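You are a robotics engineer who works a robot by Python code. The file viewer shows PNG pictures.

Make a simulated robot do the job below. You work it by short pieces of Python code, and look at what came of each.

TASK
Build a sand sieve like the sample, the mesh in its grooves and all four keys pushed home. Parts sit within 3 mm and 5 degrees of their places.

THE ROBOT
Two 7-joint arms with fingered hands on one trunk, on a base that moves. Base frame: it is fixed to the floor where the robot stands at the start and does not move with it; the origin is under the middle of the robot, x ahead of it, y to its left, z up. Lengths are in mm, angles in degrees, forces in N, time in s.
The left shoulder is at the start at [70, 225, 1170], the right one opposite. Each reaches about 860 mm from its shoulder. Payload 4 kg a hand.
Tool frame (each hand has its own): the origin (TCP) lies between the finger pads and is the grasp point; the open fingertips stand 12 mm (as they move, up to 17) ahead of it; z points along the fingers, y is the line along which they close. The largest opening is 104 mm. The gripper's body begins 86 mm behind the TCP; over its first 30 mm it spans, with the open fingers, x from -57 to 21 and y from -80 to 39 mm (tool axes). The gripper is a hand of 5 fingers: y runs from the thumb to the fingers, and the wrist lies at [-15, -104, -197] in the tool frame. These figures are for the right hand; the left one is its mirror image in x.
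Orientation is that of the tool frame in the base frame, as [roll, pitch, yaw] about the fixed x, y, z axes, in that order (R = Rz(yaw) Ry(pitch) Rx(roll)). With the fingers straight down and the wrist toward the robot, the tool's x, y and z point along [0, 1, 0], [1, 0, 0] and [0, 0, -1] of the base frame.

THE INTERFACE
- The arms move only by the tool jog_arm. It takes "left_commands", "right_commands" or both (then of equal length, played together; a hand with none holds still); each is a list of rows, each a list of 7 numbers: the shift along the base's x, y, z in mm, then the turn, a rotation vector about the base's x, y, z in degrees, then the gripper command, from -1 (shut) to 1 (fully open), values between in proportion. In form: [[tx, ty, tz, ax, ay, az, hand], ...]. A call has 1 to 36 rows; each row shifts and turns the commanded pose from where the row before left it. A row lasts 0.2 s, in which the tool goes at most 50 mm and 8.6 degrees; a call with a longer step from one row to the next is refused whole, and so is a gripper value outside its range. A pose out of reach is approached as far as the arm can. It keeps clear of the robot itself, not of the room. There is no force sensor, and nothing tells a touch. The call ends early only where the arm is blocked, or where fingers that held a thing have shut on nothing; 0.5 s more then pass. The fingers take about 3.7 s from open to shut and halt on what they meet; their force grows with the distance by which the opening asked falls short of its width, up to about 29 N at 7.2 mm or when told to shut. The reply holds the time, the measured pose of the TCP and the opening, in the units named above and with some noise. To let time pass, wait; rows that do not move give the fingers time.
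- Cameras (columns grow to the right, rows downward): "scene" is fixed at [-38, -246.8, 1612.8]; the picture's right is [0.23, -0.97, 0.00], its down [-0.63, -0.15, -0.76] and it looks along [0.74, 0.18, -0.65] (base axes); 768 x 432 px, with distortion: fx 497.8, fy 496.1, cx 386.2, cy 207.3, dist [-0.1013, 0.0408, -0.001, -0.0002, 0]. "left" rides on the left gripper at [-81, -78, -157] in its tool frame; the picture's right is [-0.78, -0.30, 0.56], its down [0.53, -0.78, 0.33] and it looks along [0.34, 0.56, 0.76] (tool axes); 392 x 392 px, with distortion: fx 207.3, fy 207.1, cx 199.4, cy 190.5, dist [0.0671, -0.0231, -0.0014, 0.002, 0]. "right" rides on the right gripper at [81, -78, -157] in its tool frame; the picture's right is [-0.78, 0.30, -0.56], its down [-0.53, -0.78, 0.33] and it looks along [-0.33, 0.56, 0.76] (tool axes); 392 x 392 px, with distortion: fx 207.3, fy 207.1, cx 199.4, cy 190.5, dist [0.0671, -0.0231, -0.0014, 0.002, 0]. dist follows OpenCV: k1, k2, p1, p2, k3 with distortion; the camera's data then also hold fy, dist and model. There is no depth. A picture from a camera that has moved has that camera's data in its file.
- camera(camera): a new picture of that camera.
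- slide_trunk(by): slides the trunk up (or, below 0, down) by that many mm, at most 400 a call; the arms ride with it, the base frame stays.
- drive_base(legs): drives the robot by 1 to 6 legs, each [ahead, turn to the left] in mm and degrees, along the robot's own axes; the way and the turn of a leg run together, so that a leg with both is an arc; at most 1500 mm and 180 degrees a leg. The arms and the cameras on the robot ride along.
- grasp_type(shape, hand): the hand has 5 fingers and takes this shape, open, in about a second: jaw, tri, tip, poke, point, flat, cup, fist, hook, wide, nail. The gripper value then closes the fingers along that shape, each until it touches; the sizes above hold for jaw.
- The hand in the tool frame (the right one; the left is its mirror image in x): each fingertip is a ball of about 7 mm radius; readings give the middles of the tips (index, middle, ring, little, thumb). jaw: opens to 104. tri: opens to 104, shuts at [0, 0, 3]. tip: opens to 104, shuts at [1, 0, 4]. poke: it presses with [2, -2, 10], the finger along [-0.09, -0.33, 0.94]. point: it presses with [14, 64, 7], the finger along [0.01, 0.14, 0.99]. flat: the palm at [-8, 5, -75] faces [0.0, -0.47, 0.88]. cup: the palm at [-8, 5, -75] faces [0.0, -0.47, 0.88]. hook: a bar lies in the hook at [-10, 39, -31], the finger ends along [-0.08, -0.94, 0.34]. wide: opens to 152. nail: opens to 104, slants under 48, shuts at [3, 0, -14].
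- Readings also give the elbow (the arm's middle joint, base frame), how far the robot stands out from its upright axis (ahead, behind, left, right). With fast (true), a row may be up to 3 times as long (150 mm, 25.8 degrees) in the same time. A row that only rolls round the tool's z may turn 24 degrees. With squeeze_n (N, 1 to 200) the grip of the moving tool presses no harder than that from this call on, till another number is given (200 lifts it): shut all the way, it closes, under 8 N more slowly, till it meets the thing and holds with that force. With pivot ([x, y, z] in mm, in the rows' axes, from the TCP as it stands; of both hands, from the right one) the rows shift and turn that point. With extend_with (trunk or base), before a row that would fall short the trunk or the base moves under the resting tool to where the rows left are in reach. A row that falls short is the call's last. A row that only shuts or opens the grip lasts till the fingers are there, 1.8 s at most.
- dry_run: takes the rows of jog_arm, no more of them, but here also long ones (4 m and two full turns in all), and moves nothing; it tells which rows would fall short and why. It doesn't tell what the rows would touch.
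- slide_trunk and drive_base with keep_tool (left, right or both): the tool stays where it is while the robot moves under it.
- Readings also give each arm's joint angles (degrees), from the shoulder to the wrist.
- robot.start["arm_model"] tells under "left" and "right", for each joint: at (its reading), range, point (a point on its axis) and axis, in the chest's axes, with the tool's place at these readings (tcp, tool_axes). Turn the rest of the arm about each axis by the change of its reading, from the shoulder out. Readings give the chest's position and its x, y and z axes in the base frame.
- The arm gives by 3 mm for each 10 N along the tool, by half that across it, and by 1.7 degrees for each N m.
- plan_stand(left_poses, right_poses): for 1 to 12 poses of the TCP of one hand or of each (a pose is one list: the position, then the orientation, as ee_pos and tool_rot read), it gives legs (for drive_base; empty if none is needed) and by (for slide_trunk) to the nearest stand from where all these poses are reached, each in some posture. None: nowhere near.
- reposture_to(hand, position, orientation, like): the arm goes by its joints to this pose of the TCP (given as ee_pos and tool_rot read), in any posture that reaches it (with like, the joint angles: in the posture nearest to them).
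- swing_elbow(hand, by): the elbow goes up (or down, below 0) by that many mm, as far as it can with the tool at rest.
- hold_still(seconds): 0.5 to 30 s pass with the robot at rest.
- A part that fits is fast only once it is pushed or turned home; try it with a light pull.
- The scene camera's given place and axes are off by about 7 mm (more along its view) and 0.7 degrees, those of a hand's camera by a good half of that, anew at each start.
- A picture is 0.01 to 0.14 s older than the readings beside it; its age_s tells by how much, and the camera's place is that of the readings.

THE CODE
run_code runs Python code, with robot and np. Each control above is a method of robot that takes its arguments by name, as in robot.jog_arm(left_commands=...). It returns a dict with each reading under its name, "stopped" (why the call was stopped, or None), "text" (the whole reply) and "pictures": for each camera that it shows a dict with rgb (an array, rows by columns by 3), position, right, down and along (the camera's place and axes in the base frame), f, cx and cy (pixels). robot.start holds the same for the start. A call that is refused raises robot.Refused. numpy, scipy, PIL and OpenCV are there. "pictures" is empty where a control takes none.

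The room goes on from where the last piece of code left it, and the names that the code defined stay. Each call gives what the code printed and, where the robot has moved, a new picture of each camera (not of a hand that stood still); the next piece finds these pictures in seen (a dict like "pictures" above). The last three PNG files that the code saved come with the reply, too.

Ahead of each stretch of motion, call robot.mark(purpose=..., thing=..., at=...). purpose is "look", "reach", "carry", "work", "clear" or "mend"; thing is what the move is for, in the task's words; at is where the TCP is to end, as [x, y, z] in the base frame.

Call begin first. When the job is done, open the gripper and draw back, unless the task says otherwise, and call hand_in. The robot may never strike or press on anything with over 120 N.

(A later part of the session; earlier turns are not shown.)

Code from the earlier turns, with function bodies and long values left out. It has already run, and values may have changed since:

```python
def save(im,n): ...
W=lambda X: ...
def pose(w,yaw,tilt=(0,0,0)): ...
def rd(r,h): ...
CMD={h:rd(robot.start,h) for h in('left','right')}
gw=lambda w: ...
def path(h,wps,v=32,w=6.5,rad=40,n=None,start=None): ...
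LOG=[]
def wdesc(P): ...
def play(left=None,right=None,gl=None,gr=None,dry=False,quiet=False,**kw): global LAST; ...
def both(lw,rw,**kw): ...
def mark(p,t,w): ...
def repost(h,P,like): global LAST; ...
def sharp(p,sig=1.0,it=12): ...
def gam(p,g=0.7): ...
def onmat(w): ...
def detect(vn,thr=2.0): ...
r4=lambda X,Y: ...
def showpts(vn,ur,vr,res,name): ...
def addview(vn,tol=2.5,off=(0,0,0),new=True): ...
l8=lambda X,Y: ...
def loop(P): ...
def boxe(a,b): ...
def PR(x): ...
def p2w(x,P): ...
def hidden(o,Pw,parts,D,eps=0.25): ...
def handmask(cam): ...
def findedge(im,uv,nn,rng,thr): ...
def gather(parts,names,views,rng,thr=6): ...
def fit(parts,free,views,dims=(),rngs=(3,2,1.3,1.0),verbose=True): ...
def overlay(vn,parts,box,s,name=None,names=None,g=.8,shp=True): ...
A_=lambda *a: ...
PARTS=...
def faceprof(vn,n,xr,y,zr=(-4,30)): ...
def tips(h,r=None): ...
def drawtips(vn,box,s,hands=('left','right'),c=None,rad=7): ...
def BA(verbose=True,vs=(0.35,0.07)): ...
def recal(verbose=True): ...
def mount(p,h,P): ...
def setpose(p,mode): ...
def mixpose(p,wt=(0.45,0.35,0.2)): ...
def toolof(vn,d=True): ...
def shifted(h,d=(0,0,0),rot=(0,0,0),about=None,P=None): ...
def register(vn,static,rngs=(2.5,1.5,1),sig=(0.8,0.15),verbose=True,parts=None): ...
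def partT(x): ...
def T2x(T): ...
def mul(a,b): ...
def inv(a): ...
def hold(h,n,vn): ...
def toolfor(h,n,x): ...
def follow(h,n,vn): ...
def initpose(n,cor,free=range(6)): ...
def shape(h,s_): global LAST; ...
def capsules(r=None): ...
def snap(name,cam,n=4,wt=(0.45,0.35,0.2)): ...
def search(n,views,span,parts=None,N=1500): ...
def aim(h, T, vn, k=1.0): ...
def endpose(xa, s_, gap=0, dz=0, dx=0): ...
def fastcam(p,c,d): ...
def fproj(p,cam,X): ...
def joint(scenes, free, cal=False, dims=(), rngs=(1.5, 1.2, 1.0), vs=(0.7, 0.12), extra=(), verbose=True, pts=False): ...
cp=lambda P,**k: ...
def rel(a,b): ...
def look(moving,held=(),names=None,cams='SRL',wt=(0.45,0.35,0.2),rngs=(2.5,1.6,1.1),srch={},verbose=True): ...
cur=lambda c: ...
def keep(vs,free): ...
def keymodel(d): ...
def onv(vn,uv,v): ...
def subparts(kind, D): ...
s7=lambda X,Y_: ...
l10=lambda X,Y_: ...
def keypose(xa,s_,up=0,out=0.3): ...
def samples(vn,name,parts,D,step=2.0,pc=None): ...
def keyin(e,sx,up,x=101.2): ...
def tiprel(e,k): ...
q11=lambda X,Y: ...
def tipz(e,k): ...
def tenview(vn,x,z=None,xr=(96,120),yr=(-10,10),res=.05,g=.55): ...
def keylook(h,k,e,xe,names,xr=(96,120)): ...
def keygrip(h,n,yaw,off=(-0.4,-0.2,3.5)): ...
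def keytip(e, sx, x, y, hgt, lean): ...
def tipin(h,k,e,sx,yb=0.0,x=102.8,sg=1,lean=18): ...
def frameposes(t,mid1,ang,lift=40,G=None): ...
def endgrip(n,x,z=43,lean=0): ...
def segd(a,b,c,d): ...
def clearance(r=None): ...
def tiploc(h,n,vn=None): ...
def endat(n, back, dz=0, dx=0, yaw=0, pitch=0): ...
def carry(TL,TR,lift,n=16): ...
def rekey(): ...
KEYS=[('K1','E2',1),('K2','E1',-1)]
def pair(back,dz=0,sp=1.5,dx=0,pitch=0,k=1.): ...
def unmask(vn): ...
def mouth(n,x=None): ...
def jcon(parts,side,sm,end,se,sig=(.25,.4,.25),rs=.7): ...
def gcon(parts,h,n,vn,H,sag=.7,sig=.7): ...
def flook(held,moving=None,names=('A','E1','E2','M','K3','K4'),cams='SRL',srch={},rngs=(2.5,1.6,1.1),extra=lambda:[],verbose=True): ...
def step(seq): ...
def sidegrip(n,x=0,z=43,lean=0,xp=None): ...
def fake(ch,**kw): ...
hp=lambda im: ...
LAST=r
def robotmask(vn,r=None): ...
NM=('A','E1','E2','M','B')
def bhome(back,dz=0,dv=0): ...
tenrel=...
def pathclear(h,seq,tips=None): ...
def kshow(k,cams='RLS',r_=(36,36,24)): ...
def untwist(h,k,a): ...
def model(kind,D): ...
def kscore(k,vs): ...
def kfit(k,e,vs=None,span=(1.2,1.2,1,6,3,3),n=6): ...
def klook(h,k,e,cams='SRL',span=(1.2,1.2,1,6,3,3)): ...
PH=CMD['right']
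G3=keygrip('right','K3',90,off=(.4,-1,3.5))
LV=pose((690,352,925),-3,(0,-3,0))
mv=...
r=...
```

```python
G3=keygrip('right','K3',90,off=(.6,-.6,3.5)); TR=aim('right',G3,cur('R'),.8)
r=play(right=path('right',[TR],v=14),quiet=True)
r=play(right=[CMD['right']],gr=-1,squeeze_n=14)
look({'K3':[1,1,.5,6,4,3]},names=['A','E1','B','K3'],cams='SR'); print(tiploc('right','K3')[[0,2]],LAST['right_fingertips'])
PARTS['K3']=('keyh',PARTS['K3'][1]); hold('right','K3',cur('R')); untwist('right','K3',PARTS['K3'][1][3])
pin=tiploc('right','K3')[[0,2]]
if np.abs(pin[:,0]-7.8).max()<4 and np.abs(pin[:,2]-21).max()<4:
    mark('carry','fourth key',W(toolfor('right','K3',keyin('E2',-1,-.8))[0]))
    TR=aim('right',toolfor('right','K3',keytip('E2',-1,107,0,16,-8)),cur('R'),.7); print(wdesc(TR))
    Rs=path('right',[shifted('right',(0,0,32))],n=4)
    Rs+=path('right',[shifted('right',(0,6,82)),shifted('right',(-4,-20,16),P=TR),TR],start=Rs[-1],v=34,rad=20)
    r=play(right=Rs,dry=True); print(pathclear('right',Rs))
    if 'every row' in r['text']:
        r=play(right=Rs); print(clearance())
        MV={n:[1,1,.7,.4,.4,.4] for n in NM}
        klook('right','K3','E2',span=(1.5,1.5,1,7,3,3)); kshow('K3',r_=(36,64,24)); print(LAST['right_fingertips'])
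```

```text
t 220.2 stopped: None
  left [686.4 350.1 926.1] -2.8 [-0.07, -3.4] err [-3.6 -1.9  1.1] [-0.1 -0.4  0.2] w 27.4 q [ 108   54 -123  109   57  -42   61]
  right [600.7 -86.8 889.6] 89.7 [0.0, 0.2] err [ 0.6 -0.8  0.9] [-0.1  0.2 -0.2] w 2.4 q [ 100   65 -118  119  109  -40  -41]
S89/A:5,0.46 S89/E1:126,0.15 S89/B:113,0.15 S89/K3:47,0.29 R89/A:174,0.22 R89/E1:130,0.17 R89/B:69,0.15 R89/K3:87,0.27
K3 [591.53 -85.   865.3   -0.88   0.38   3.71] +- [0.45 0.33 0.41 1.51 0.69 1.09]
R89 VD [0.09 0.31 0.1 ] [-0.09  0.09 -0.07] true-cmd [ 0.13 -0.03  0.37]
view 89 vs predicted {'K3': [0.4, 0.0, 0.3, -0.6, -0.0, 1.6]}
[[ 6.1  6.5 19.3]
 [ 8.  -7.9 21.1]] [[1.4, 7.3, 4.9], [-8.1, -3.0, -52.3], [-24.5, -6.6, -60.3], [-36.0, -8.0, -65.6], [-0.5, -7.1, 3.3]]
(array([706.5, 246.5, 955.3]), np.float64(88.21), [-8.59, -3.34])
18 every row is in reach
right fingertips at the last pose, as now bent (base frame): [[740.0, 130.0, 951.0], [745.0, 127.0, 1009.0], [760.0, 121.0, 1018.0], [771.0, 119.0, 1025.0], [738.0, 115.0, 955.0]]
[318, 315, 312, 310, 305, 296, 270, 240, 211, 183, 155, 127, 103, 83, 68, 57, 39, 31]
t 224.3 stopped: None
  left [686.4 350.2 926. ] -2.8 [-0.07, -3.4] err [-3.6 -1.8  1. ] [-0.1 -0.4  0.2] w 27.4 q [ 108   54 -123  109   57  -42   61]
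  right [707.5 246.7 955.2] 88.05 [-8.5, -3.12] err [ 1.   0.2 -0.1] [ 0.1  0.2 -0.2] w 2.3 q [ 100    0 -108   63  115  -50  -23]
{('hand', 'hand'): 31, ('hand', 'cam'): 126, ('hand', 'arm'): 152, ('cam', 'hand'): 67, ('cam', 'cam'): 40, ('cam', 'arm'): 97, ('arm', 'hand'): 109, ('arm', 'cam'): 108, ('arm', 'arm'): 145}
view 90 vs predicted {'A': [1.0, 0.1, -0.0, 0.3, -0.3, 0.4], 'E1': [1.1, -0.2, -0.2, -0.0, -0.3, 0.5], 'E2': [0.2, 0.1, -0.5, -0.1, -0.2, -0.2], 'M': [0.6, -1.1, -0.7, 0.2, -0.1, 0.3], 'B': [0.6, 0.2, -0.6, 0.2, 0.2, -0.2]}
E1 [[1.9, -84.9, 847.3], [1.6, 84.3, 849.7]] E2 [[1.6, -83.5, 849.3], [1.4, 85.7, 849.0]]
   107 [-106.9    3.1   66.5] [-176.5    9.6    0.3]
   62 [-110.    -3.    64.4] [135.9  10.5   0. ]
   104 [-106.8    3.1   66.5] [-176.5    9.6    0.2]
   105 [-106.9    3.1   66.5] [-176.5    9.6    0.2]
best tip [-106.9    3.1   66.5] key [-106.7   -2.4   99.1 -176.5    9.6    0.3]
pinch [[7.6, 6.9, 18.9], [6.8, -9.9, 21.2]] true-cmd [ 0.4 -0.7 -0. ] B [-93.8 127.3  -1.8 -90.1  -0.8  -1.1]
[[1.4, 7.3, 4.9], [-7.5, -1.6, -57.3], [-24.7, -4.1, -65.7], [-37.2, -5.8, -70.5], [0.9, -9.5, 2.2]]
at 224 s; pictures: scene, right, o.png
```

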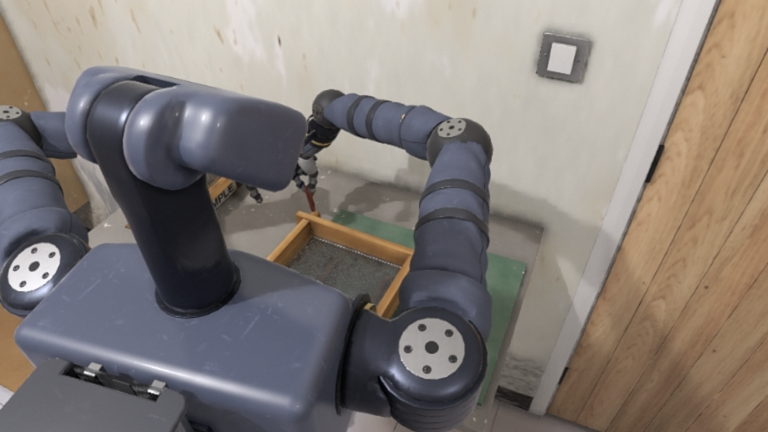

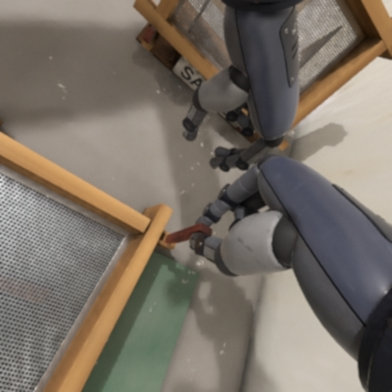

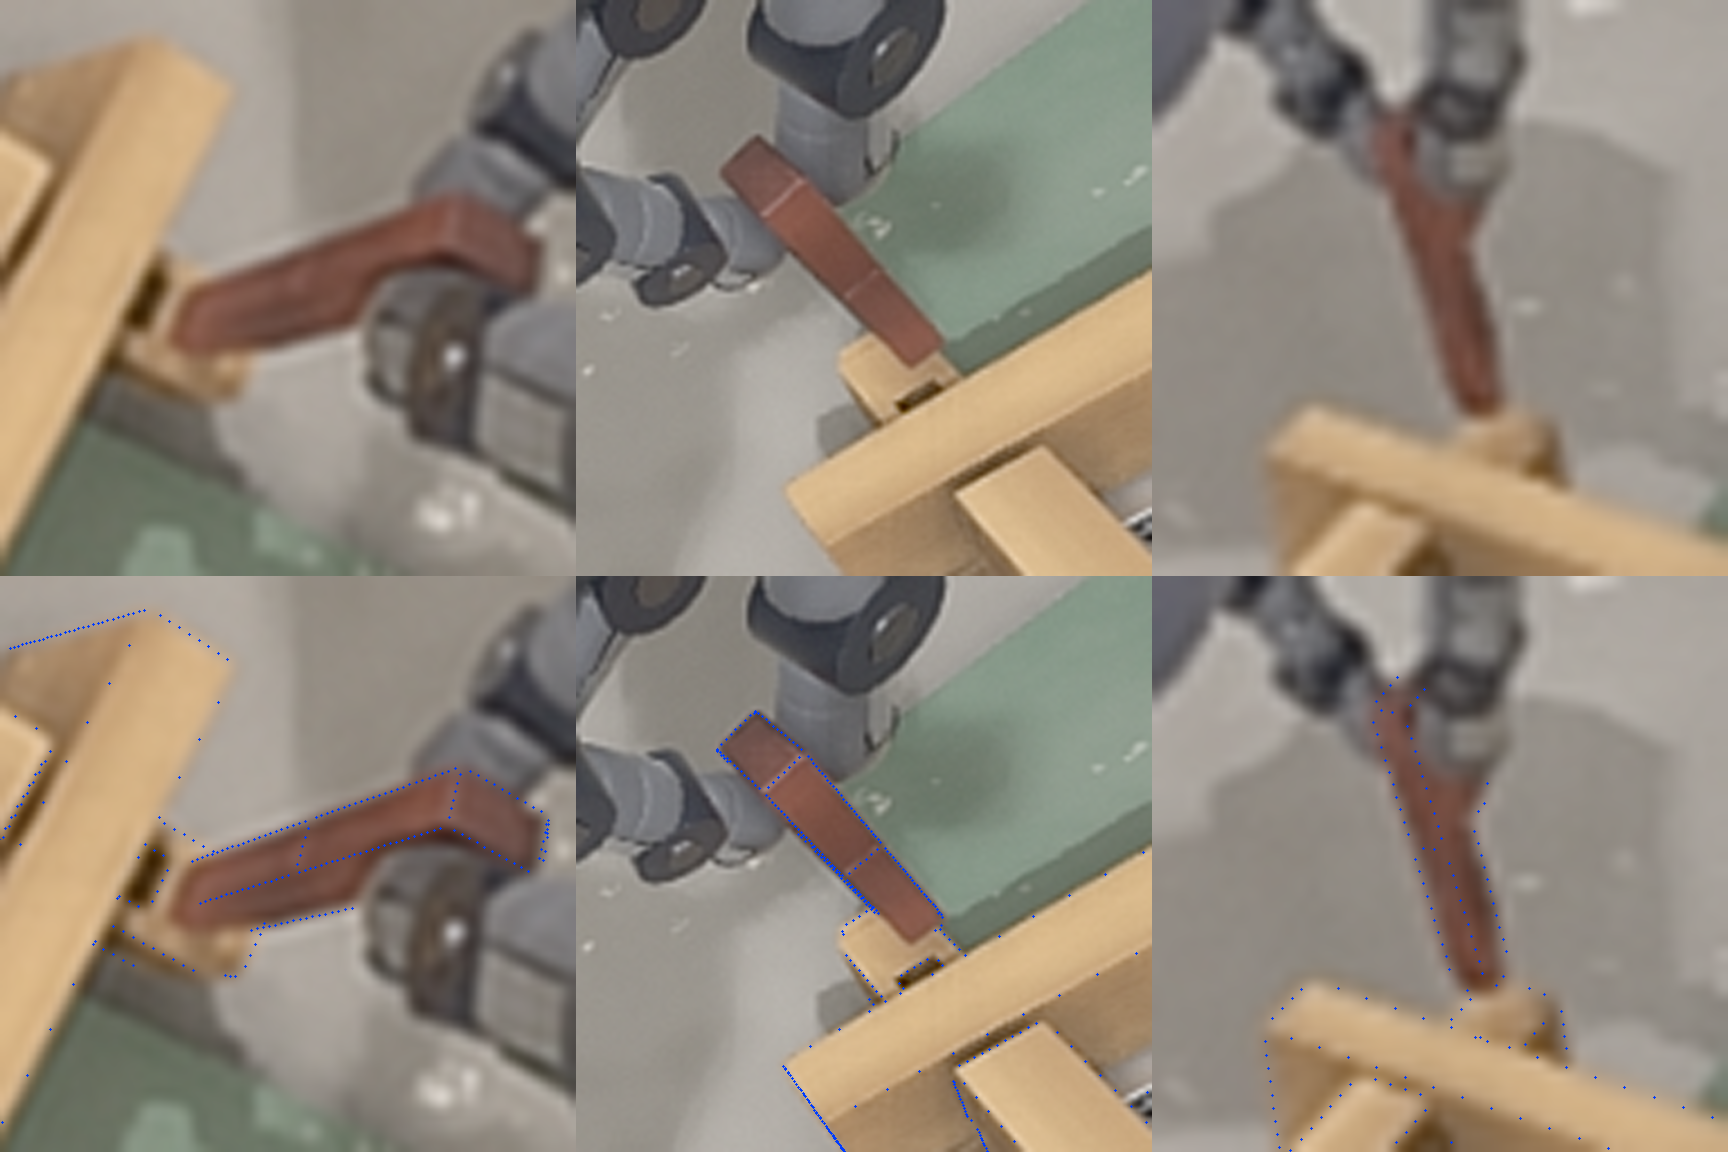

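```python
Rs=[aim('right',toolfor('right','K3',keytip('E2',-1,x,y,h_,l_)),cur('R')) for x,y,h_,l_ in((106.5,2.5,13,-10),(106,1.5,7,-11),(104.5,.7,3.5,-12),(102.5,0,3,-12),(100.3,0,3,-12))]
r=play(right=Rs)
MV={n:[2,1,.7,.6,.4,.6] for n in NM}
klook('right','K3','E2',span=(1.2,1.2,1,5,2,3)); kshow('K3',r_=(36,48,24)); print(tenrel())
```

```text
t 225.8 stopped: None
  left [686.4 350.2 926. ] -2.8 [-0.07, -3.4] err [-3.6 -1.8  1. ] [-0.1 -0.4  0.2] w 27.4 q [ 108   54 -123  109   57  -42   61]
  right [701.2 251.8 942.2] 84.54 [-10.91, -2.9] err [0.8 0.3 1.1] [ 0.2  0.1 -0.2] w 2.3 q [  98   -2 -108   63  109  -52  -15]
view 91 vs predicted {'A': [0.3, -0.1, 0.3, 0.2, -0.1, 0.5], 'E1': [0.9, -0.2, 0.2, 0.1, -0.3, 0.3], 'E2': [-0.0, 0.0, -0.3, 0.0, 0.0, 0.3], 'M': [0.5, -0.2, -0.5, 0.0, -0.0, 0.5], 'B': [1.0, 0.1, -0.4, 0.2, -0.1, -1.1]}
E1 [[2.0, -85.2, 847.1], [1.7, 84.0, 850.2]] E2 [[1.8, -83.1, 848.6], [1.6, 86.1, 849.0]]
   120 [-102.4   -0.5   53.6] [179.3  12.9   1.4]
   120 [-102.4   -0.5   53.6] [179.3  12.9   1.4]
   120 [-102.5   -0.7   53.6] [179.4  12.7   1.5]
   120 [-102.4   -0.5   53.6] [179.2  12.9   1.4]
best tip [-102.4   -0.5   53.6] key [-101.6   -7.9   85.8  179.3   12.9    1.4]
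pinch [[7.4, 6.6, 19.7], [6.9, -10.2, 21.7]] true-cmd [1.6 0.5 0.7] B [-94.8 127.3  -1.5 -89.9  -0.7   0.3]
{'E1': [-0.1, -46.4, -1.0], 'E2': [0.0, -44.6, -0.5]}
at 226 s; pictures: scene, right, o.png
```

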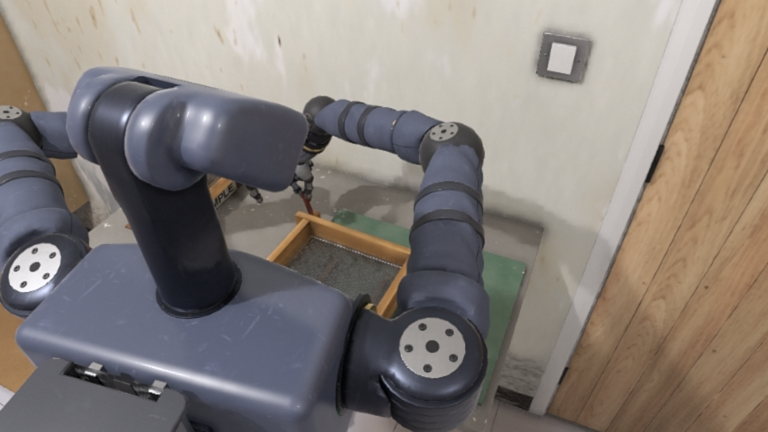

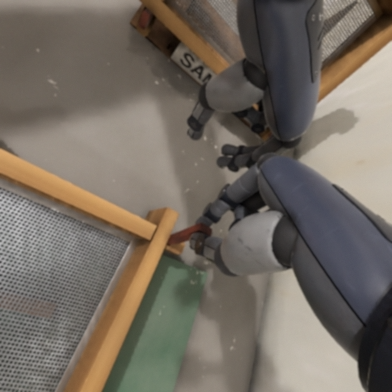

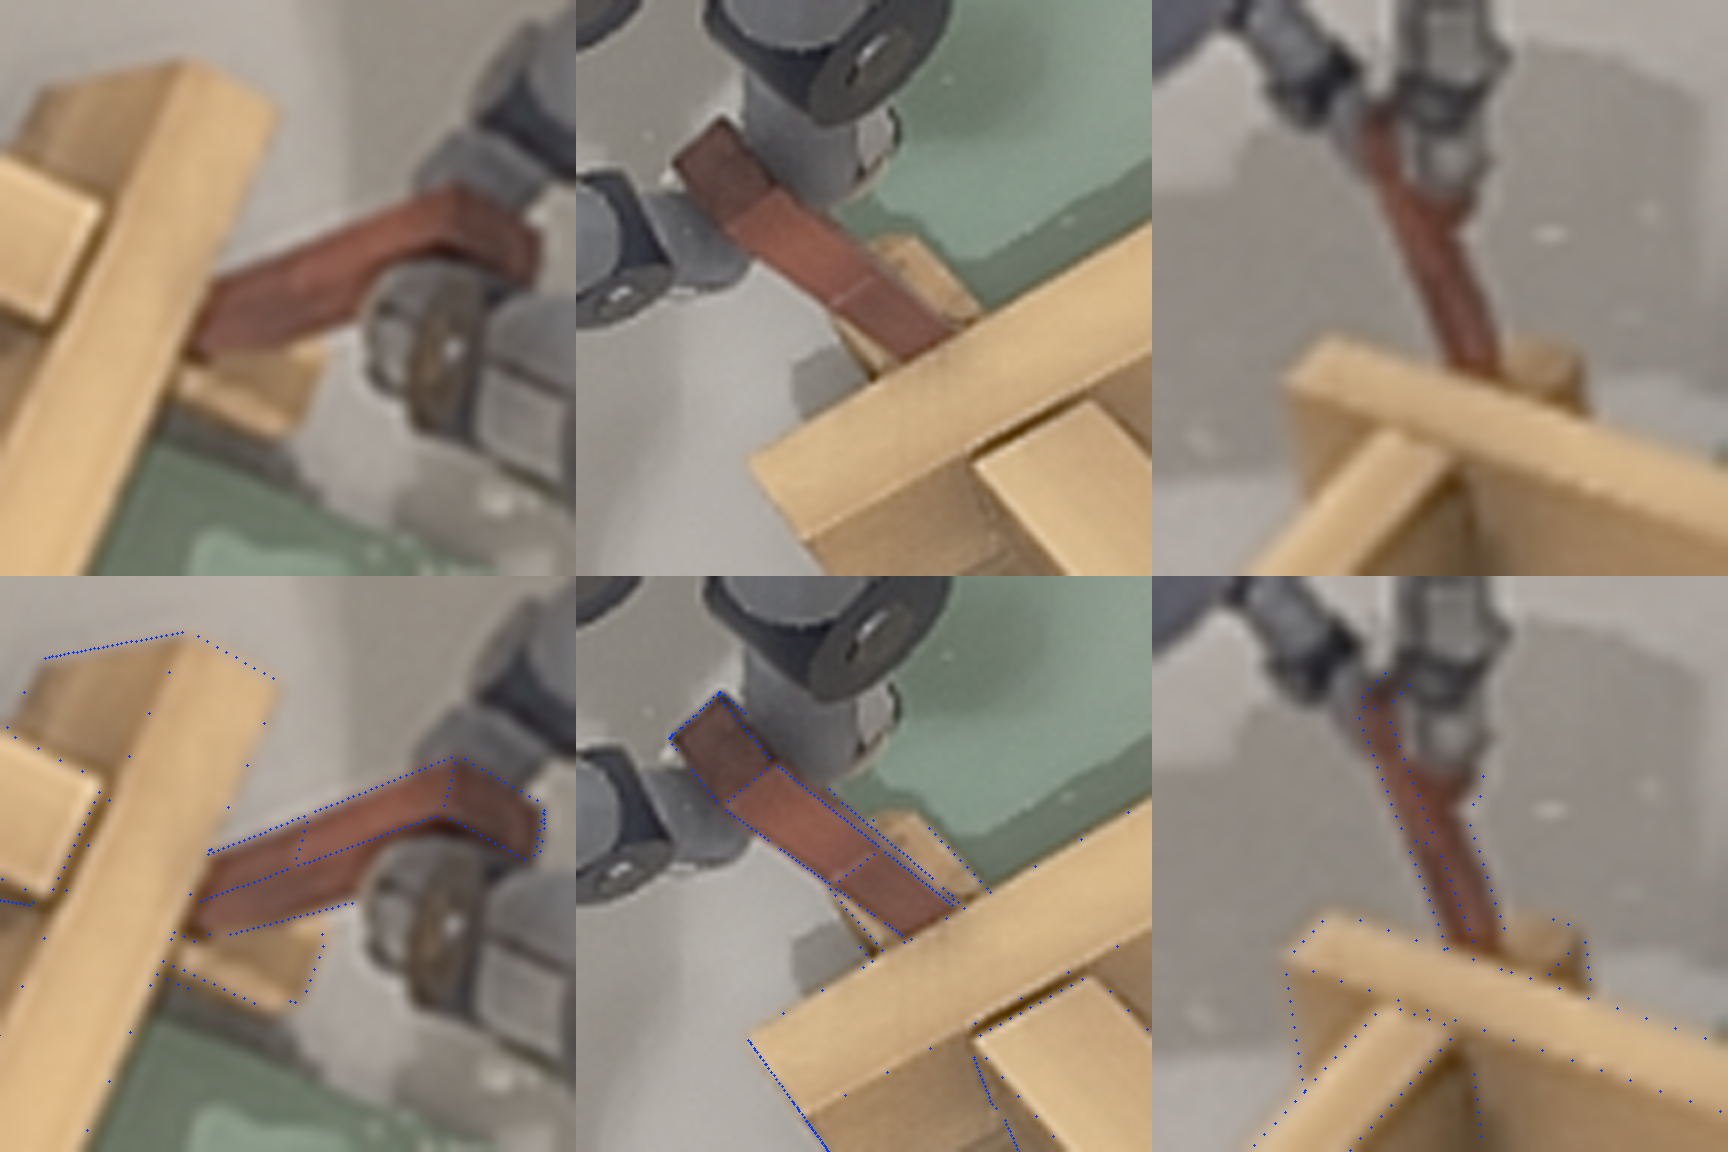

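```python
mark('work','fourth key',W(toolfor('right','K3',keyin('E2',-1,-.8))[0]))
Rs=[aim('right',toolfor('right','K3',keytip('E2',-1,101.4,y,h_,-l_)),cur('R')) for y,h_,l_ in((-.5,2,12.9),(-.5,0,12.9),(-.3,-1.3,12),(.2,-2.4,10),(.5,-3.5,7),(.5,-5,4),(.3,-7.5,1.5))]
r=play(right=Rs)
MV={n:[2,1,1.2,.6,.8,.8] for n in NM}
klook('right','K3','E2',span=(1.2,1.2,1.5,4,3,2)); kshow('K3',r_=(36,48,24)); print(tenrel())
```

```text
t 227.5 stopped: None
  left [686.7 349.9 926. ] -2.8 [-0.07, -3.4] err [-3.3 -2.1  1. ] [-0.1 -0.4  0.2] w 27.4 q [ 108   54 -123  109   57  -42   61]
  right [701.5 240.  931.2] 85.01 [0.36, -1.64] err [1.1 0.6 0.3] [ 0.1  0.3 -0.2] w 2.3 q [  92    8 -102   73  104  -43  -16]
view 92 vs predicted {'A': [-0.9, 0.1, -0.7, -0.1, 0.4, 0.2], 'E1': [-0.5, -0.1, -0.9, 0.0, -0.1, -0.5], 'E2': [-0.6, -0.1, 0.1, 0.0, -0.0, 0.0], 'M': [0.1, 0.0, -0.5, 0.2, 0.2, -0.0], 'B': [-0.7, 0.1, -0.1, 0.3, -0.0, -0.4]}
E1 [[1.8, -84.1, 847.0], [1.8, 85.1, 848.7]] E2 [[1.5, -82.7, 848.7], [1.6, 86.5, 849.2]]
   47 [-102.8   -1.6   41.4] [172.8   1.3   0.7]
   46 [-102.8   -1.7   41.4] [172.2   1.3   0.7]
   58 [-102.3   -1.    41.7] [175.6   1.5   0.6]
   61 [-102.    -0.7   41.9] [177.    1.7   0.4]
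best tip [-102.    -0.7   41.9] key [-101.8   -1.6   74.9  177.     1.7    0.4]
pinch [[6.3, 6.4, 20.4], [6.7, -10.5, 22.3]] true-cmd [0.6 1.1 1.1] B [-94.6 127.2  -1.6 -89.7  -0.7   0.7]
{'E1': [-0.3, -46.0, -1.0], 'E2': [-0.2, -45.6, -0.7]}
at 227 s; pictures: scene, right, o.png
```

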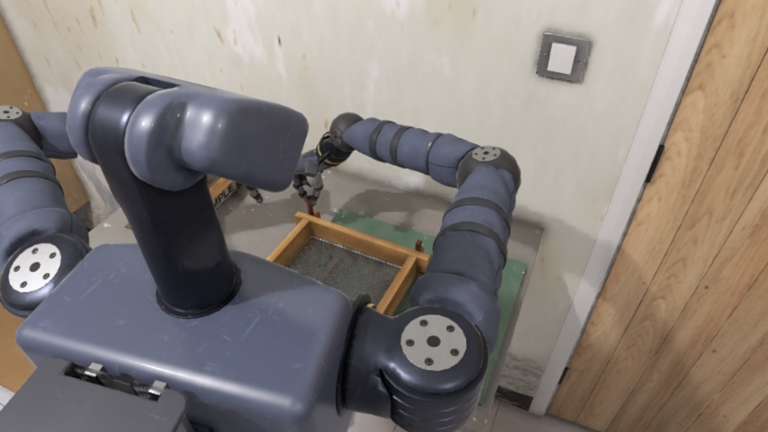

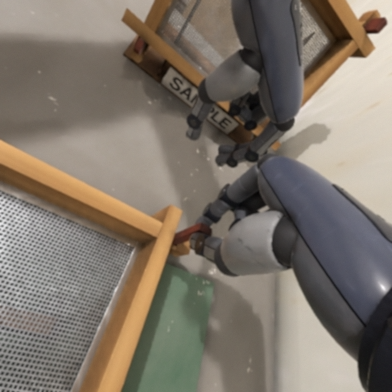

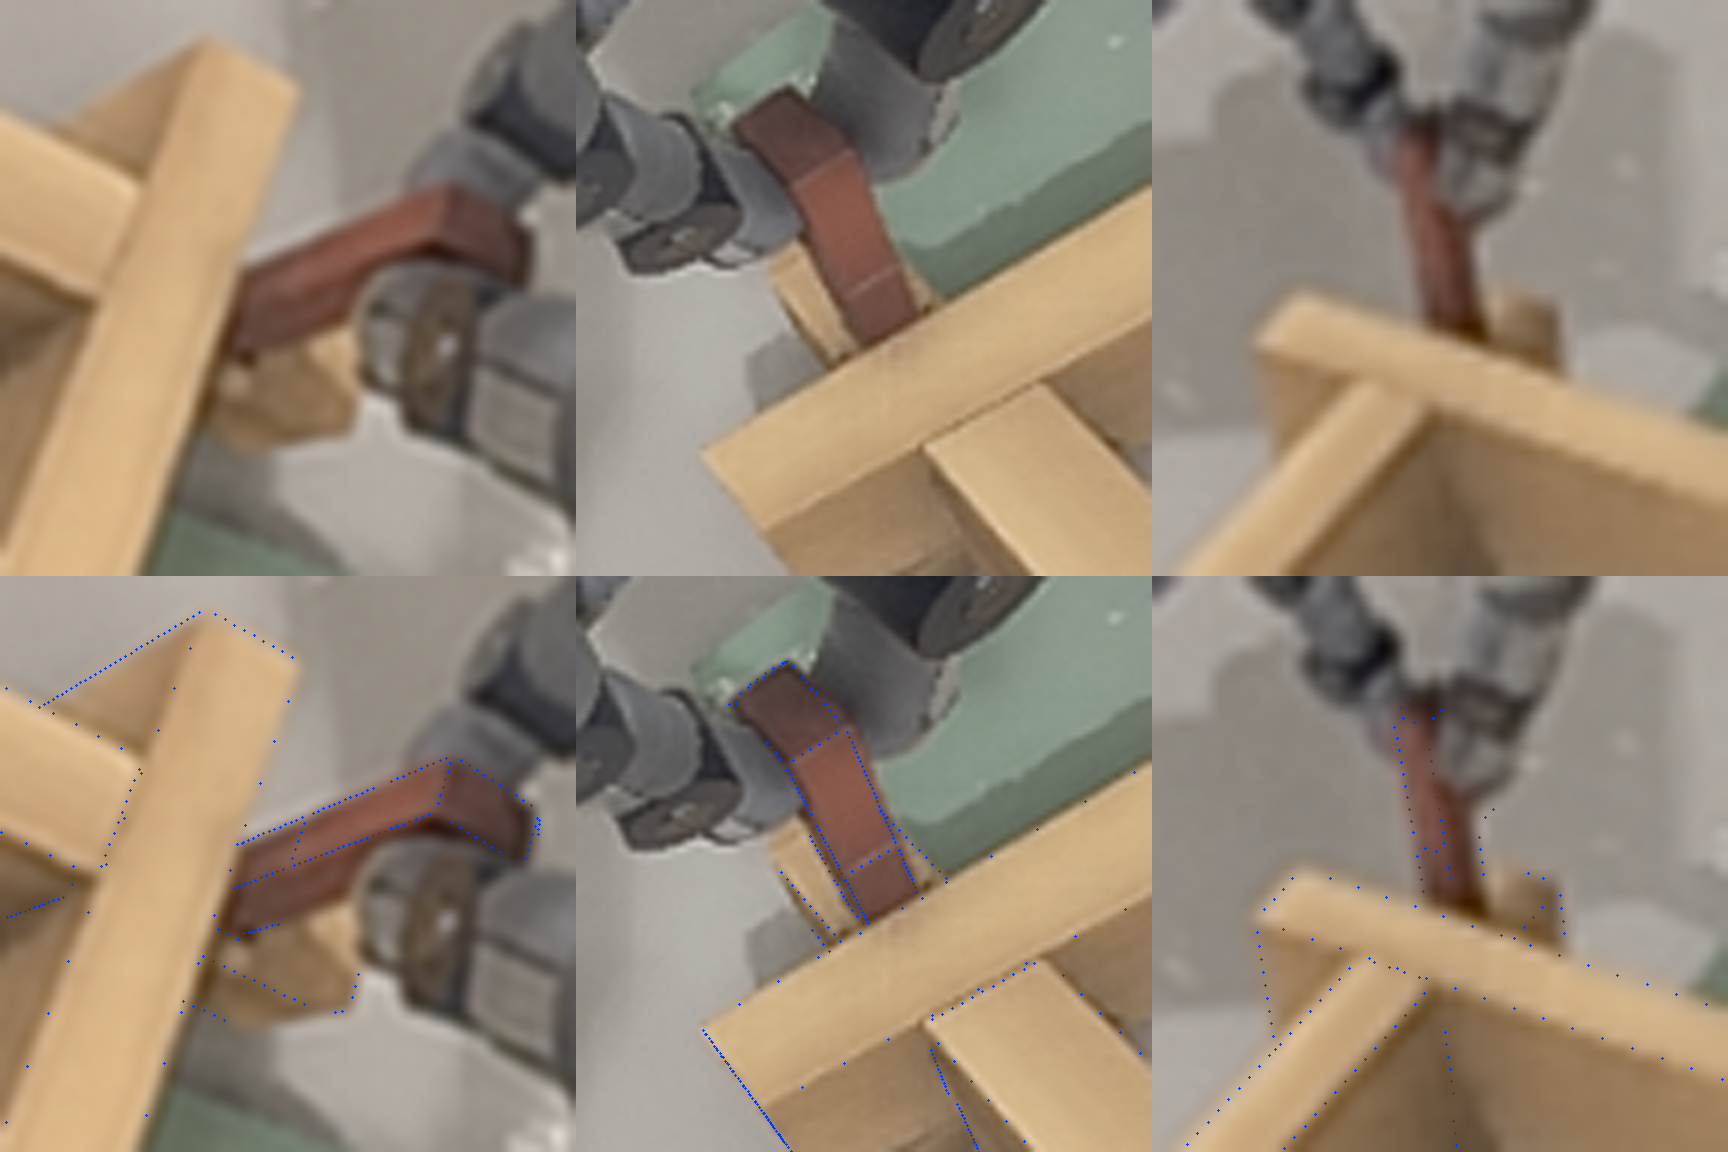

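```python
r=play(right=[shifted('right',(-.5*min(1,z/20),-1.2*min(1,z/12),-z),(1.3*min(1,z/12),0,0)) for z in(3,9,16,22,26,29,32)])
MV={n:[2,1,2,.6,1.5,1.5] for n in NM}
klook('right','K3','E2',span=(.8,.8,1.2,3,2,2)); kshow('K3',r_=(36,48,24)); print(tenrel(),PARTS['E2'],PARTS['B'])
```

```text
t 229.2 stopped: None
  left [686.3 350.3 926.1] -2.8 [-0.07, -3.4] err [-3.7 -1.7  1.1] [-0.1 -0.4  0.2] w 27.4 q [ 108   54 -123  109   57  -42   61]
  right [701.8 240.3 902. ] 84.92 [1.45, -1.74] err [1.9 2.1 3.1] [-0.1  0.2 -0.3] w 2.4 q [  89    9 -102   72  102  -40  -17]
view 93 vs predicted {'A': [-0.4, 0.2, -0.6, -0.0, -1.1, -0.0], 'E1': [0.1, -0.1, 3.1, -0.1, -1.5, -0.7], 'E2': [-0.2, -0.2, -2.7, -0.1, -1.5, -0.2], 'M': [-0.2, 0.0, 0.6, 0.1, -1.1, -0.4], 'B': [-0.3, -0.4, 1.0, 0.0, -1.5, -0.0]}
E1 [[1.8, -83.8, 851.2], [2.5, 85.4, 850.7]] E2 [[1.4, -82.9, 846.4], [2.1, 86.3, 846.1]]
   46 [-98.8   2.9  16.1] [-177.5    1.8   -3.1]
   39 [-98.9   4.3  15.9] [-176.4    3.1   -3.1]
   48 [-98.6   3.2  16.1] [-177.3    2.1   -3.2]
   54 [-99.3   0.4  15.8] [-178.3   -0.4   -2.7]
best tip [-99.3   0.4  15.8] key [-100.9    0.7   48.7 -178.3   -0.4   -2.7]
pinch [[7.4, 6.7, 19.1], [7.9, -9.4, 19.6]] true-cmd [1.1 1.3 3. ] B [-94.6 127.2  -1.7 -89.6  -0.8   0.6]
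{'E1': [-0.2, -46.0, -0.5], 'E2': [-0.2, -45.6, -0.6]} ('end', array([591.3, 242.3, 829.8, 178.1,  -1.8,  -0. ])) ('side', array([681.7, 112. , 832.3,  88.5,  -1.1,  -0.6]))
at 229 s; pictures: scene, right, o.png
```

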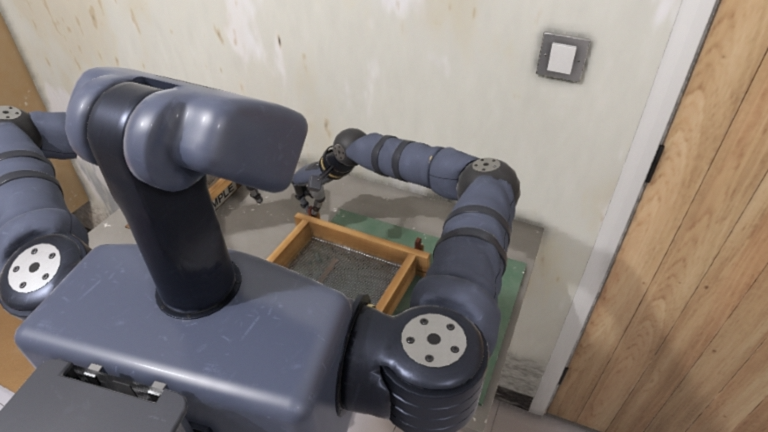

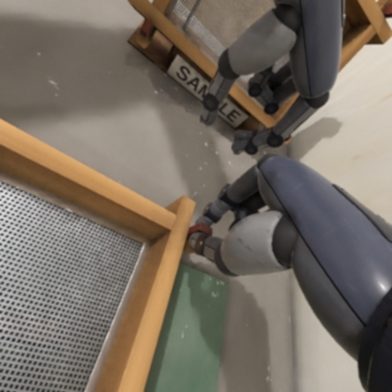

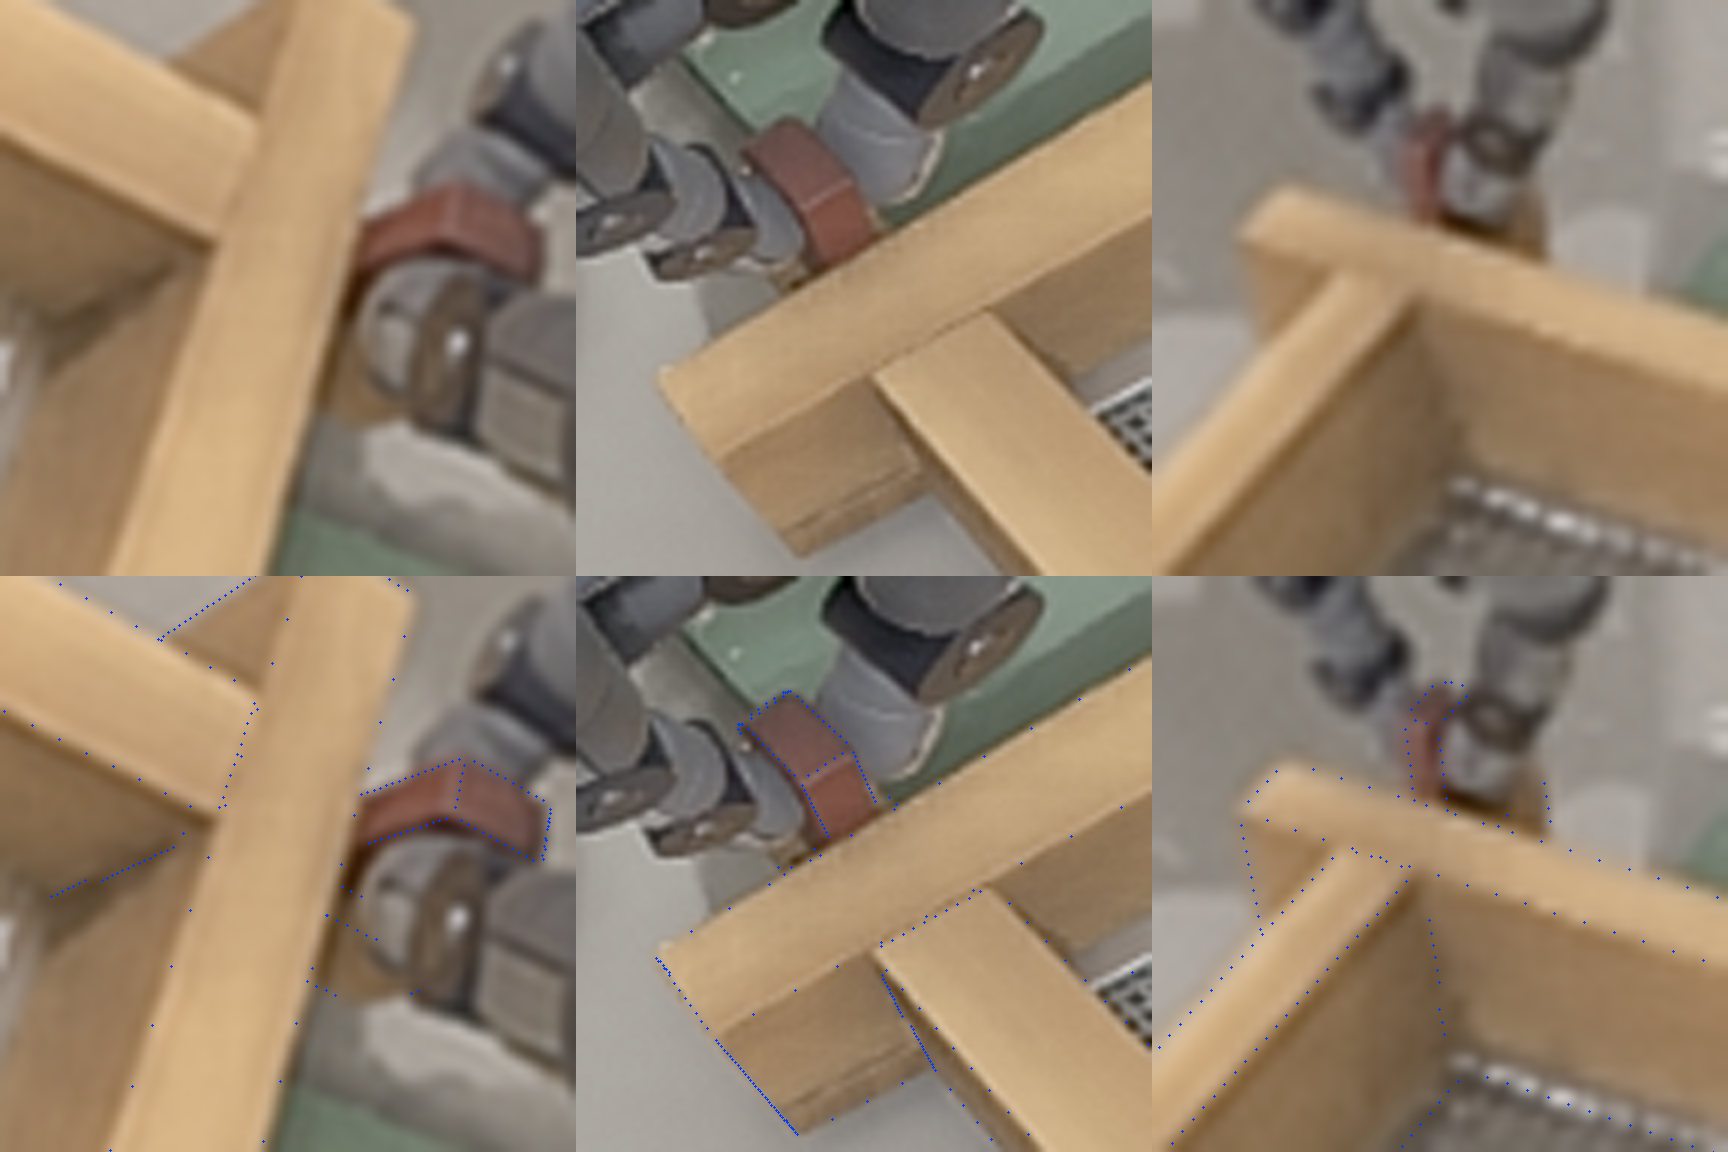

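```python
PH=shifted('right',(0,0,-3))
r=play(right=[PH,PH]+[shifted('right',(0,0,z),P=PH) for z in(4,9,12.5)])
for n,z in(('E1',832.8),('E2',832.8),('A',833),('B',832.5)): PARTS[n][1][[2,4]]=z,.1
PARTS['M'][1][[2,4,5]]=851,0,0
klook('right','K3','E2',span=(.8,.8,1.2,3,2,2)); print(tenrel(),PARTS['E2'],PARTS['B'])
save(np.hstack([overlay(v,PARTS,(265,115,365,225),7,names=[],g=.7) for v in('L93',cur('L'))]),'o.png')
```

```text
t 230.6 stopped: None
  left [686.5 350.2 926.2] -2.8 [-0.07, -3.4] err [-3.5 -1.8  1.2] [-0.1 -0.4  0.2] w 27.4 q [ 108   54 -123  109   57  -42   61]
  right [700.7 238.6 909.3] 84.82 [1.34, -1.83] err [0.8 0.5 0.9] [-0.2  0.1 -0.4] w 2.4 q [  89    9 -101   72  102  -41  -17]
view 94 vs predicted {'A': [-0.3, -0.4, -1.1, 0.1, 0.1, 0.1], 'E1': [-0.2, 0.1, -1.7, 0.3, 0.5, 0.3], 'E2': [-0.4, -0.1, -0.5, 0.3, -1.0, 0.1], 'M': [0.0, 0.0, -2.4, 0.0, 0.2, 0.6], 'B': [-0.3, 0.8, -0.9, 0.1, 0.2, 0.2]}
E1 [[1.9, -83.6, 847.4], [1.8, 85.6, 847.9]] E2 [[1.4, -82.6, 848.7], [1.3, 86.5, 848.8]]
   62 [-99.   -0.4  20. ] [179.6  -0.2  -3. ]
   64 [-98.8  -0.4  20.1] [179.2  -0.2  -3.1]
   63 [-98.8  -0.4  20.1] [179.2  -0.1  -3.2]
   58 [-98.1   2.4  20.7] [178.1   2.5  -3.5]
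best tip [-98.8  -0.4  20.1] key [-100.6   -0.3   53.1  179.2   -0.2   -3.1]
pinch [[7.4, 6.7, 19.2], [7.2, -8.8, 19.9]] true-cmd [1.1 1.5 0.2] B [-94.  126.8  -2.7 -89.9  -1.2   0.4]
{'E1': [-0.3, -46.0, -0.6], 'E2': [-0.2, -45.6, -0.5]} ('end', array([591. , 242.2, 832.3, 178.4,  -0.9,   0.1])) ('side', array([681.4, 112.9, 831.6,  88.5,   0.3,  -0.4]))
at 231 s; pictures: scene, right, o.png
```

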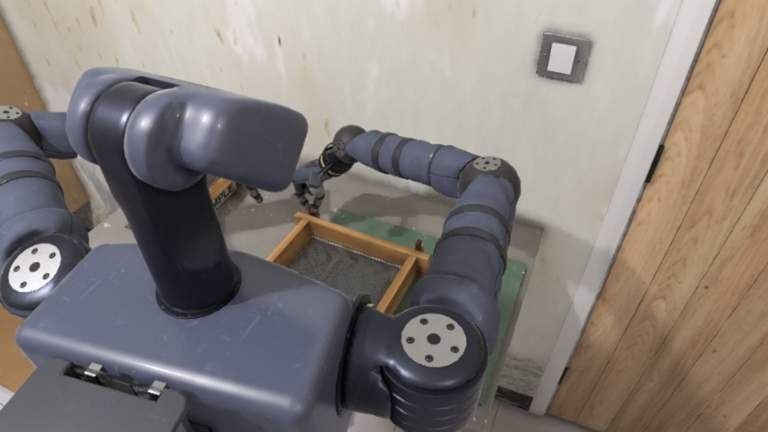

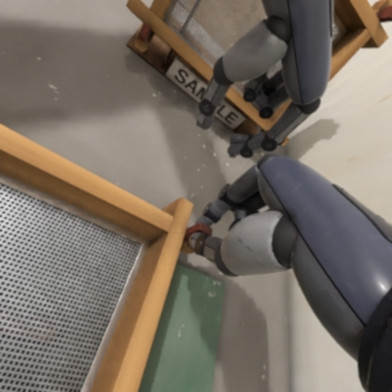

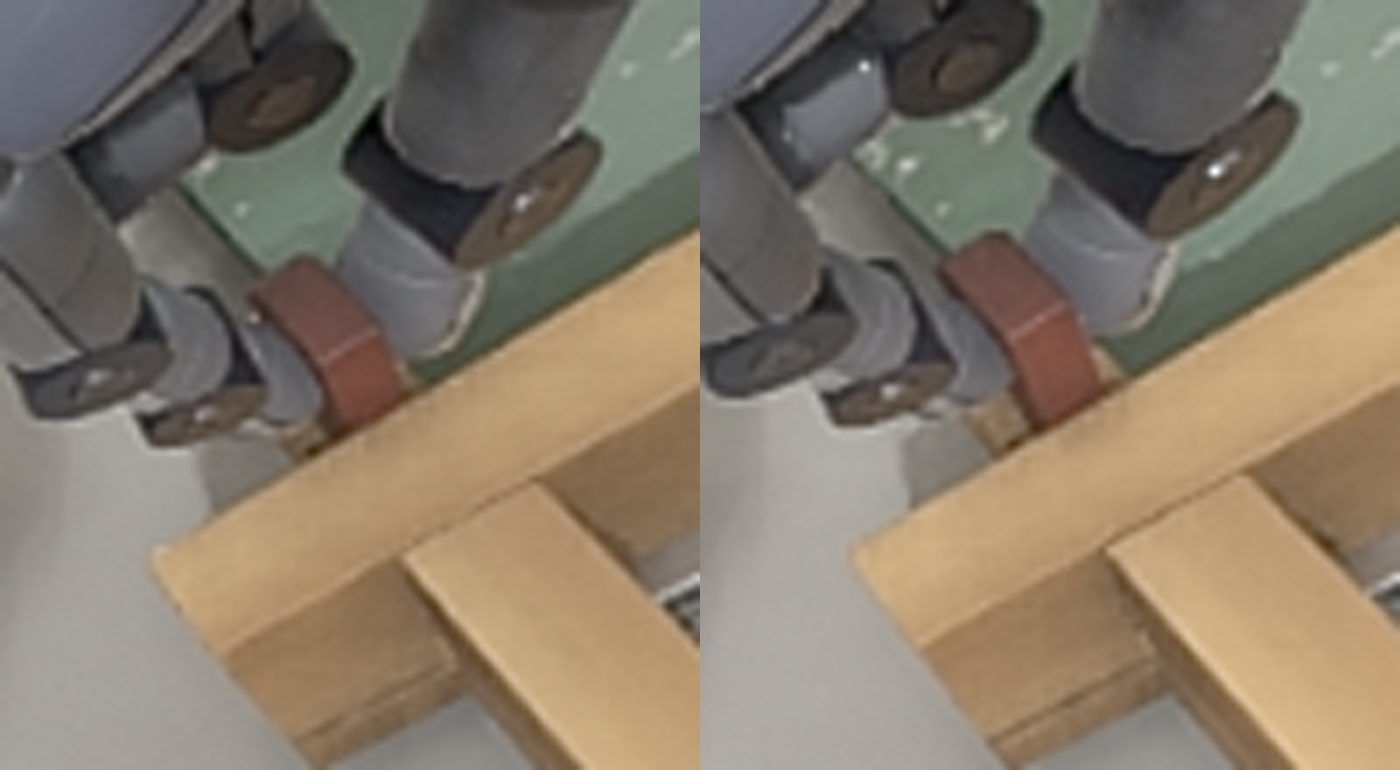

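```python
for c,r_ in LOG:
    if 55<r_['time_s']<132:
        m=rd(r_,'left'); print(r_['time_s'],W(c['left'][0]),'err',W(m[0]-c['left'][0]),r_['left_width'],r_['left_shape'],r_['stopped'])
```

```text
56.2 [497.6 220.  873.1] err [-0.5 -0.9  0.7] 10.2 tri None
56.7 [497.6 220.  873.1] err [-0.6 -1.   0.8] 10.2 tri None
58.2 [497.6 220.  873.1] err [-0.8 -1.   0.7] 29.6 tri None
62.4 [492. 190. 945.] err [-1.3  0.2  0.2] 29.7 tri None
66.6 [490. -85. 915.] err [-0.6 -1.2  0.4] 22.4 tip None
67.8 [489.  -85.2 888.6] err [-1.2 -0.6  1.8] 19.3 tip None
69.3 [489.  -85.2 888.6] err [-1.3 -0.8  2. ] 5.4 tip None
71.2 [490.  -85.2 940.6] err [-2.7 -0.9  2.8] 5.3 tip None
75.3 [718.8 224.2 951. ] err [-2.6 -1.4  1. ] 5.3 tip None
76.7 [722.1 224.2 938.4] err [-1.3  1.3  0.2] 5.3 tip None
78.9 [720.7 222.  915.1] err [-1.5 -1.2  8. ] 5.5 tip None
81.0 [720.7 223.  924.7] err [-2.4 -0.3  0.9] 5.2 tip None
82.0 [720.7 223.  918.2] err [-2.4 -0.1  4.7] 5.2 tip None
83.4 [722.3 223.  918.2] err [-1.5  0.7  4.1] 5.2 tip None
84.2 [722.8 223.  922.4] err [-3.2  0.7 -0.4] 5.2 tip None
84.7 [724.5 223.  922.8] err [-2.9 -0.9  0.8] 5.2 tip None
85.6 [724.7 223.  918.3] err [-1.6  0.1  5.2] 5.2 tip None
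87.4 [722.8 223.  922.9] err [-3.7 -0.5  0.8] 5.2 tip None
88.5 [723.8 223.  920.9] err [-1.9 -1.5  1.9] 5.2 tip None
89.2 [723.8 223.  918.4] err [-1.3  0.1  1.6] 5.2 tip None
91.0 [722.1 222.6 897.4] err [-1.3  0.8  1.8] 5.8 tip None
91.7 [721.8 221.4 897.4] err [-1.8 -0.5  3.1] 5.8 tip None
93.2 [721.8 221.4 897.4] err [-1.6 -0.7  2.9] 20.1 tip None
94.3 [721.8 222.9 907.4] err [-2.7  0.7  3.4] 17.2 tip None
95.2 [722.4 223.2 911.9] err [-2.5 -0.8  3.6] 0.1 tip None
97.3 [721.8 223.2 896.9] err [-1.8 -1.9 18.3] 2.4 tip None
98.4 [721.8 223.2 915.9] err [-4.2 -0.6  2.1] 2.4 tip None
99.9 [721.8 223.2 915.9] err [-4.2 -0.1  1.7] 19.2 tip None
101.2 [722.9 223.3 900. ] err [-2.3 -0.3  1.7] 19.2 tip None
102.7 [722.9 223.3 900. ] err [-2.2 -0.4  1.5] 2.8 tip None
103.8 [723.4 223.3 906. ] err [-2.   1.6  2.7] 2.0 tip None
105.1 [723.4 222.6 932. ] err [-0.9  0.1  2.9] 2.0 tip None
107.4 [722.6 222.6 903. ] err [-2.5  1.1  1.8] 2.0 tip None
108.5 [722.6 222.6 895. ] err [-1.3 -0.5  6.1] 2.0 tip None
110.0 [723.2 222.6 904. ] err [-2.5 -0.8  1.7] 2.0 tip None
110.9 [722.6 222.6 898. ] err [-0.7 -0.2  2.5] 2.3 tip None
112.4 [722.6 222.6 898. ] err [-0.8 -0.2  0.6] 22.1 tip None
116.6 [544.1 -85.2 913. ] err [-2.6  1.   1.8] 22.2 tip None
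117.8 [546.2 -87.7 887.3] err [-1.9  1.3  1.5] 17.7 tip None
119.1 [546.2 -87.7 887.3] err [-1.9  1.3  1.6] 0.7 tip None
123.8 [477.2 240.8 948.4] err [-0.6 -0.2  0.8] 1.4 tip None
125.1 [479.4 238.6 936.3] err [ 0.7 -0.1  1.3] 0.7 tip None
127.2 [464.6 239.5 927.9] err [-0.2 -1.   2.3] 0.7 tip None
129.3 [464.2 238.3 897.9] err [-1.1 -1.3  2.3] 0.7 tip None
130.3 [464.5 238.3 905.4] err [-0.4 -0.6  2.2] 0.6 tip None
131.2 [464.2 238.3 899.4] err [-1.4 -0.6  2.3] 0.6 tip None
at 231 s; pictures: none, as the robot has not moved
```

```python
r=play(right=[shifted('right',(-.6,0,z),P=PH) for z in(8,3,0)])
EL=pose((560,370,985),-15); ER=pose((600,-150,990),75)
mark('clear','fourth key',W(ER[0]))
r=play(right=[CMD['right']],gr=gw(24),quiet=True)
KEYS.append(('K3','E2',-1))
Rs=path('right',[shifted('right',(0,0,42))],n=3)
mvR=path('right',[shifted('right',(-15,-50,85)),ER],start=Rs[-1],v=40,rad=30)
Ls=path('left',[EL],n=len(Rs)+len(mvR))
r=play(Ls,Rs+mvR,dry=True)
if 'every row' in r['text']:
    r=play(Ls,Rs+mvR,gl=gw(50),gr=[gw(24)]*4+[gw(50)]*(len(mvR)-1))
    for k in('K1','K2','K3','K4'): PARTS[k]=('keyh',PARTS[k][1])
    flook([],moving=MV,names=NM,srch={n:[1,1,1,.3,.3,.3] for n in('E1','E2','B','A')})
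    save(np.hstack([overlay(cur(v),PARTS,(0,0,392,392),2.3) for v in 'RL']),'o.png')
```

```text
t 231.6 stopped: None
  left [685.9 350.2 925.8] -2.7 [-0.06, -3.4] err [-4.1 -1.8  0.8] [-0.1 -0.4  0.3] w 27.4 q [ 107   54 -123  109   56  -42   62]
  right [700.6 239.7 899.2] 84.93 [1.54, -1.84] err [1.3 1.6 3.3] [-0.   0.1 -0.3] w 1.9 q [  88    9 -103   72  102  -39  -17]
16 every row is in reach
left fingertips at the last pose, as now bent (base frame): [[628.0, 250.0, 982.0], [635.0, 265.0, 982.0], [617.0, 293.0, 1041.0], [621.0, 304.0, 1048.0], [593.0, 276.0, 983.0]]
right fingertips at the last pose, as now bent (base frame): [[575.0, -231.0, 987.0], [573.0, -257.0, 1040.0], [587.0, -265.0, 1048.0], [597.0, -272.0, 1054.0], [558.0, -268.0, 988.0]]
t 236.8 stopped: None
  left [558.1 368.3 987.2] -15.0 [-0.37, -0.21] err [-1.9 -1.7  2.2] [-0.4 -0.2  0. ] w 49.3 q [ 120   79 -120  129   76  -53   31]
  right [ 598.6 -150.8  991.1] 75.2 [-0.22, -0.05] err [-1.4 -0.8  1.1] [-0.2 -0.   0.2] w 48.5 q [ 104   82 -102  125  109  -57  -26]
S95/A:12,0.29 S95/E1:134,0.18 S95/E2:73,0.11 S95/M:67,0.17 S95/B:148,0.15 R95/A:163,0.22 R95/E1:186,0.23 R95/E2:101,0.21 R95/M:70,0.50 R95/B:118,0.17 L95/A:75,0.32 L95/E2:181,0.10 L95/M:44,0.18 L95/B:123,0.10
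A [495.08 117.28 832.35 -91.35   0.12  -1.15] +- [0.17 0.18 0.28 0.04 0.09 0.16]
E1 [584.42 -11.98 831.68  -1.48   1.14   0.23] +- [0.21 0.25 0.29 0.09 0.28 0.14]
E2 [590.59 242.05 832.64 178.62  -0.94   0.14] +- [0.18 0.18 0.22 0.06 0.19 0.11]
M [589.93 113.3  848.18  88.27  -0.3    0.51] +- [1.08 0.83 1.19 0.4  0.54 0.92]
B [681.14 112.71 831.95  88.78   0.27  -0.02] +- [0.34 0.15 0.25 0.08 0.1  0.37]
R95 VD [0.39 0.77 0.16] [ 0.01 -0.    0.07] true-cmd [-0.12  0.76  0.87]
L95 VD [-0.86 -0.49 -0.19] [-0.02  0.   -0.06] true-cmd [-1.89 -1.68  1.02]
view 95 vs predicted {'A': [0.2, -0.6, 0.5, 0.0, -0.1, -1.1], 'E1': [-0.3, 0.3, 0.5, 0.1, 0.6, 0.1], 'E2': [-0.4, -0.2, 0.4, 0.2, -0.0, 0.1], 'M': [0.6, -0.1, -0.5, -0.1, -0.5, -0.0], 'B': [-0.2, -0.1, 0.4, 0.3, -0.0, 0.4]}
E1 [[2.4, -83.0, 847.8], [1.6, 86.2, 848.6]] E2 [[1.8, -81.4, 849.0], [0.7, 87.8, 849.3]]
at 237 s; pictures: scene, right, left, o.png
```

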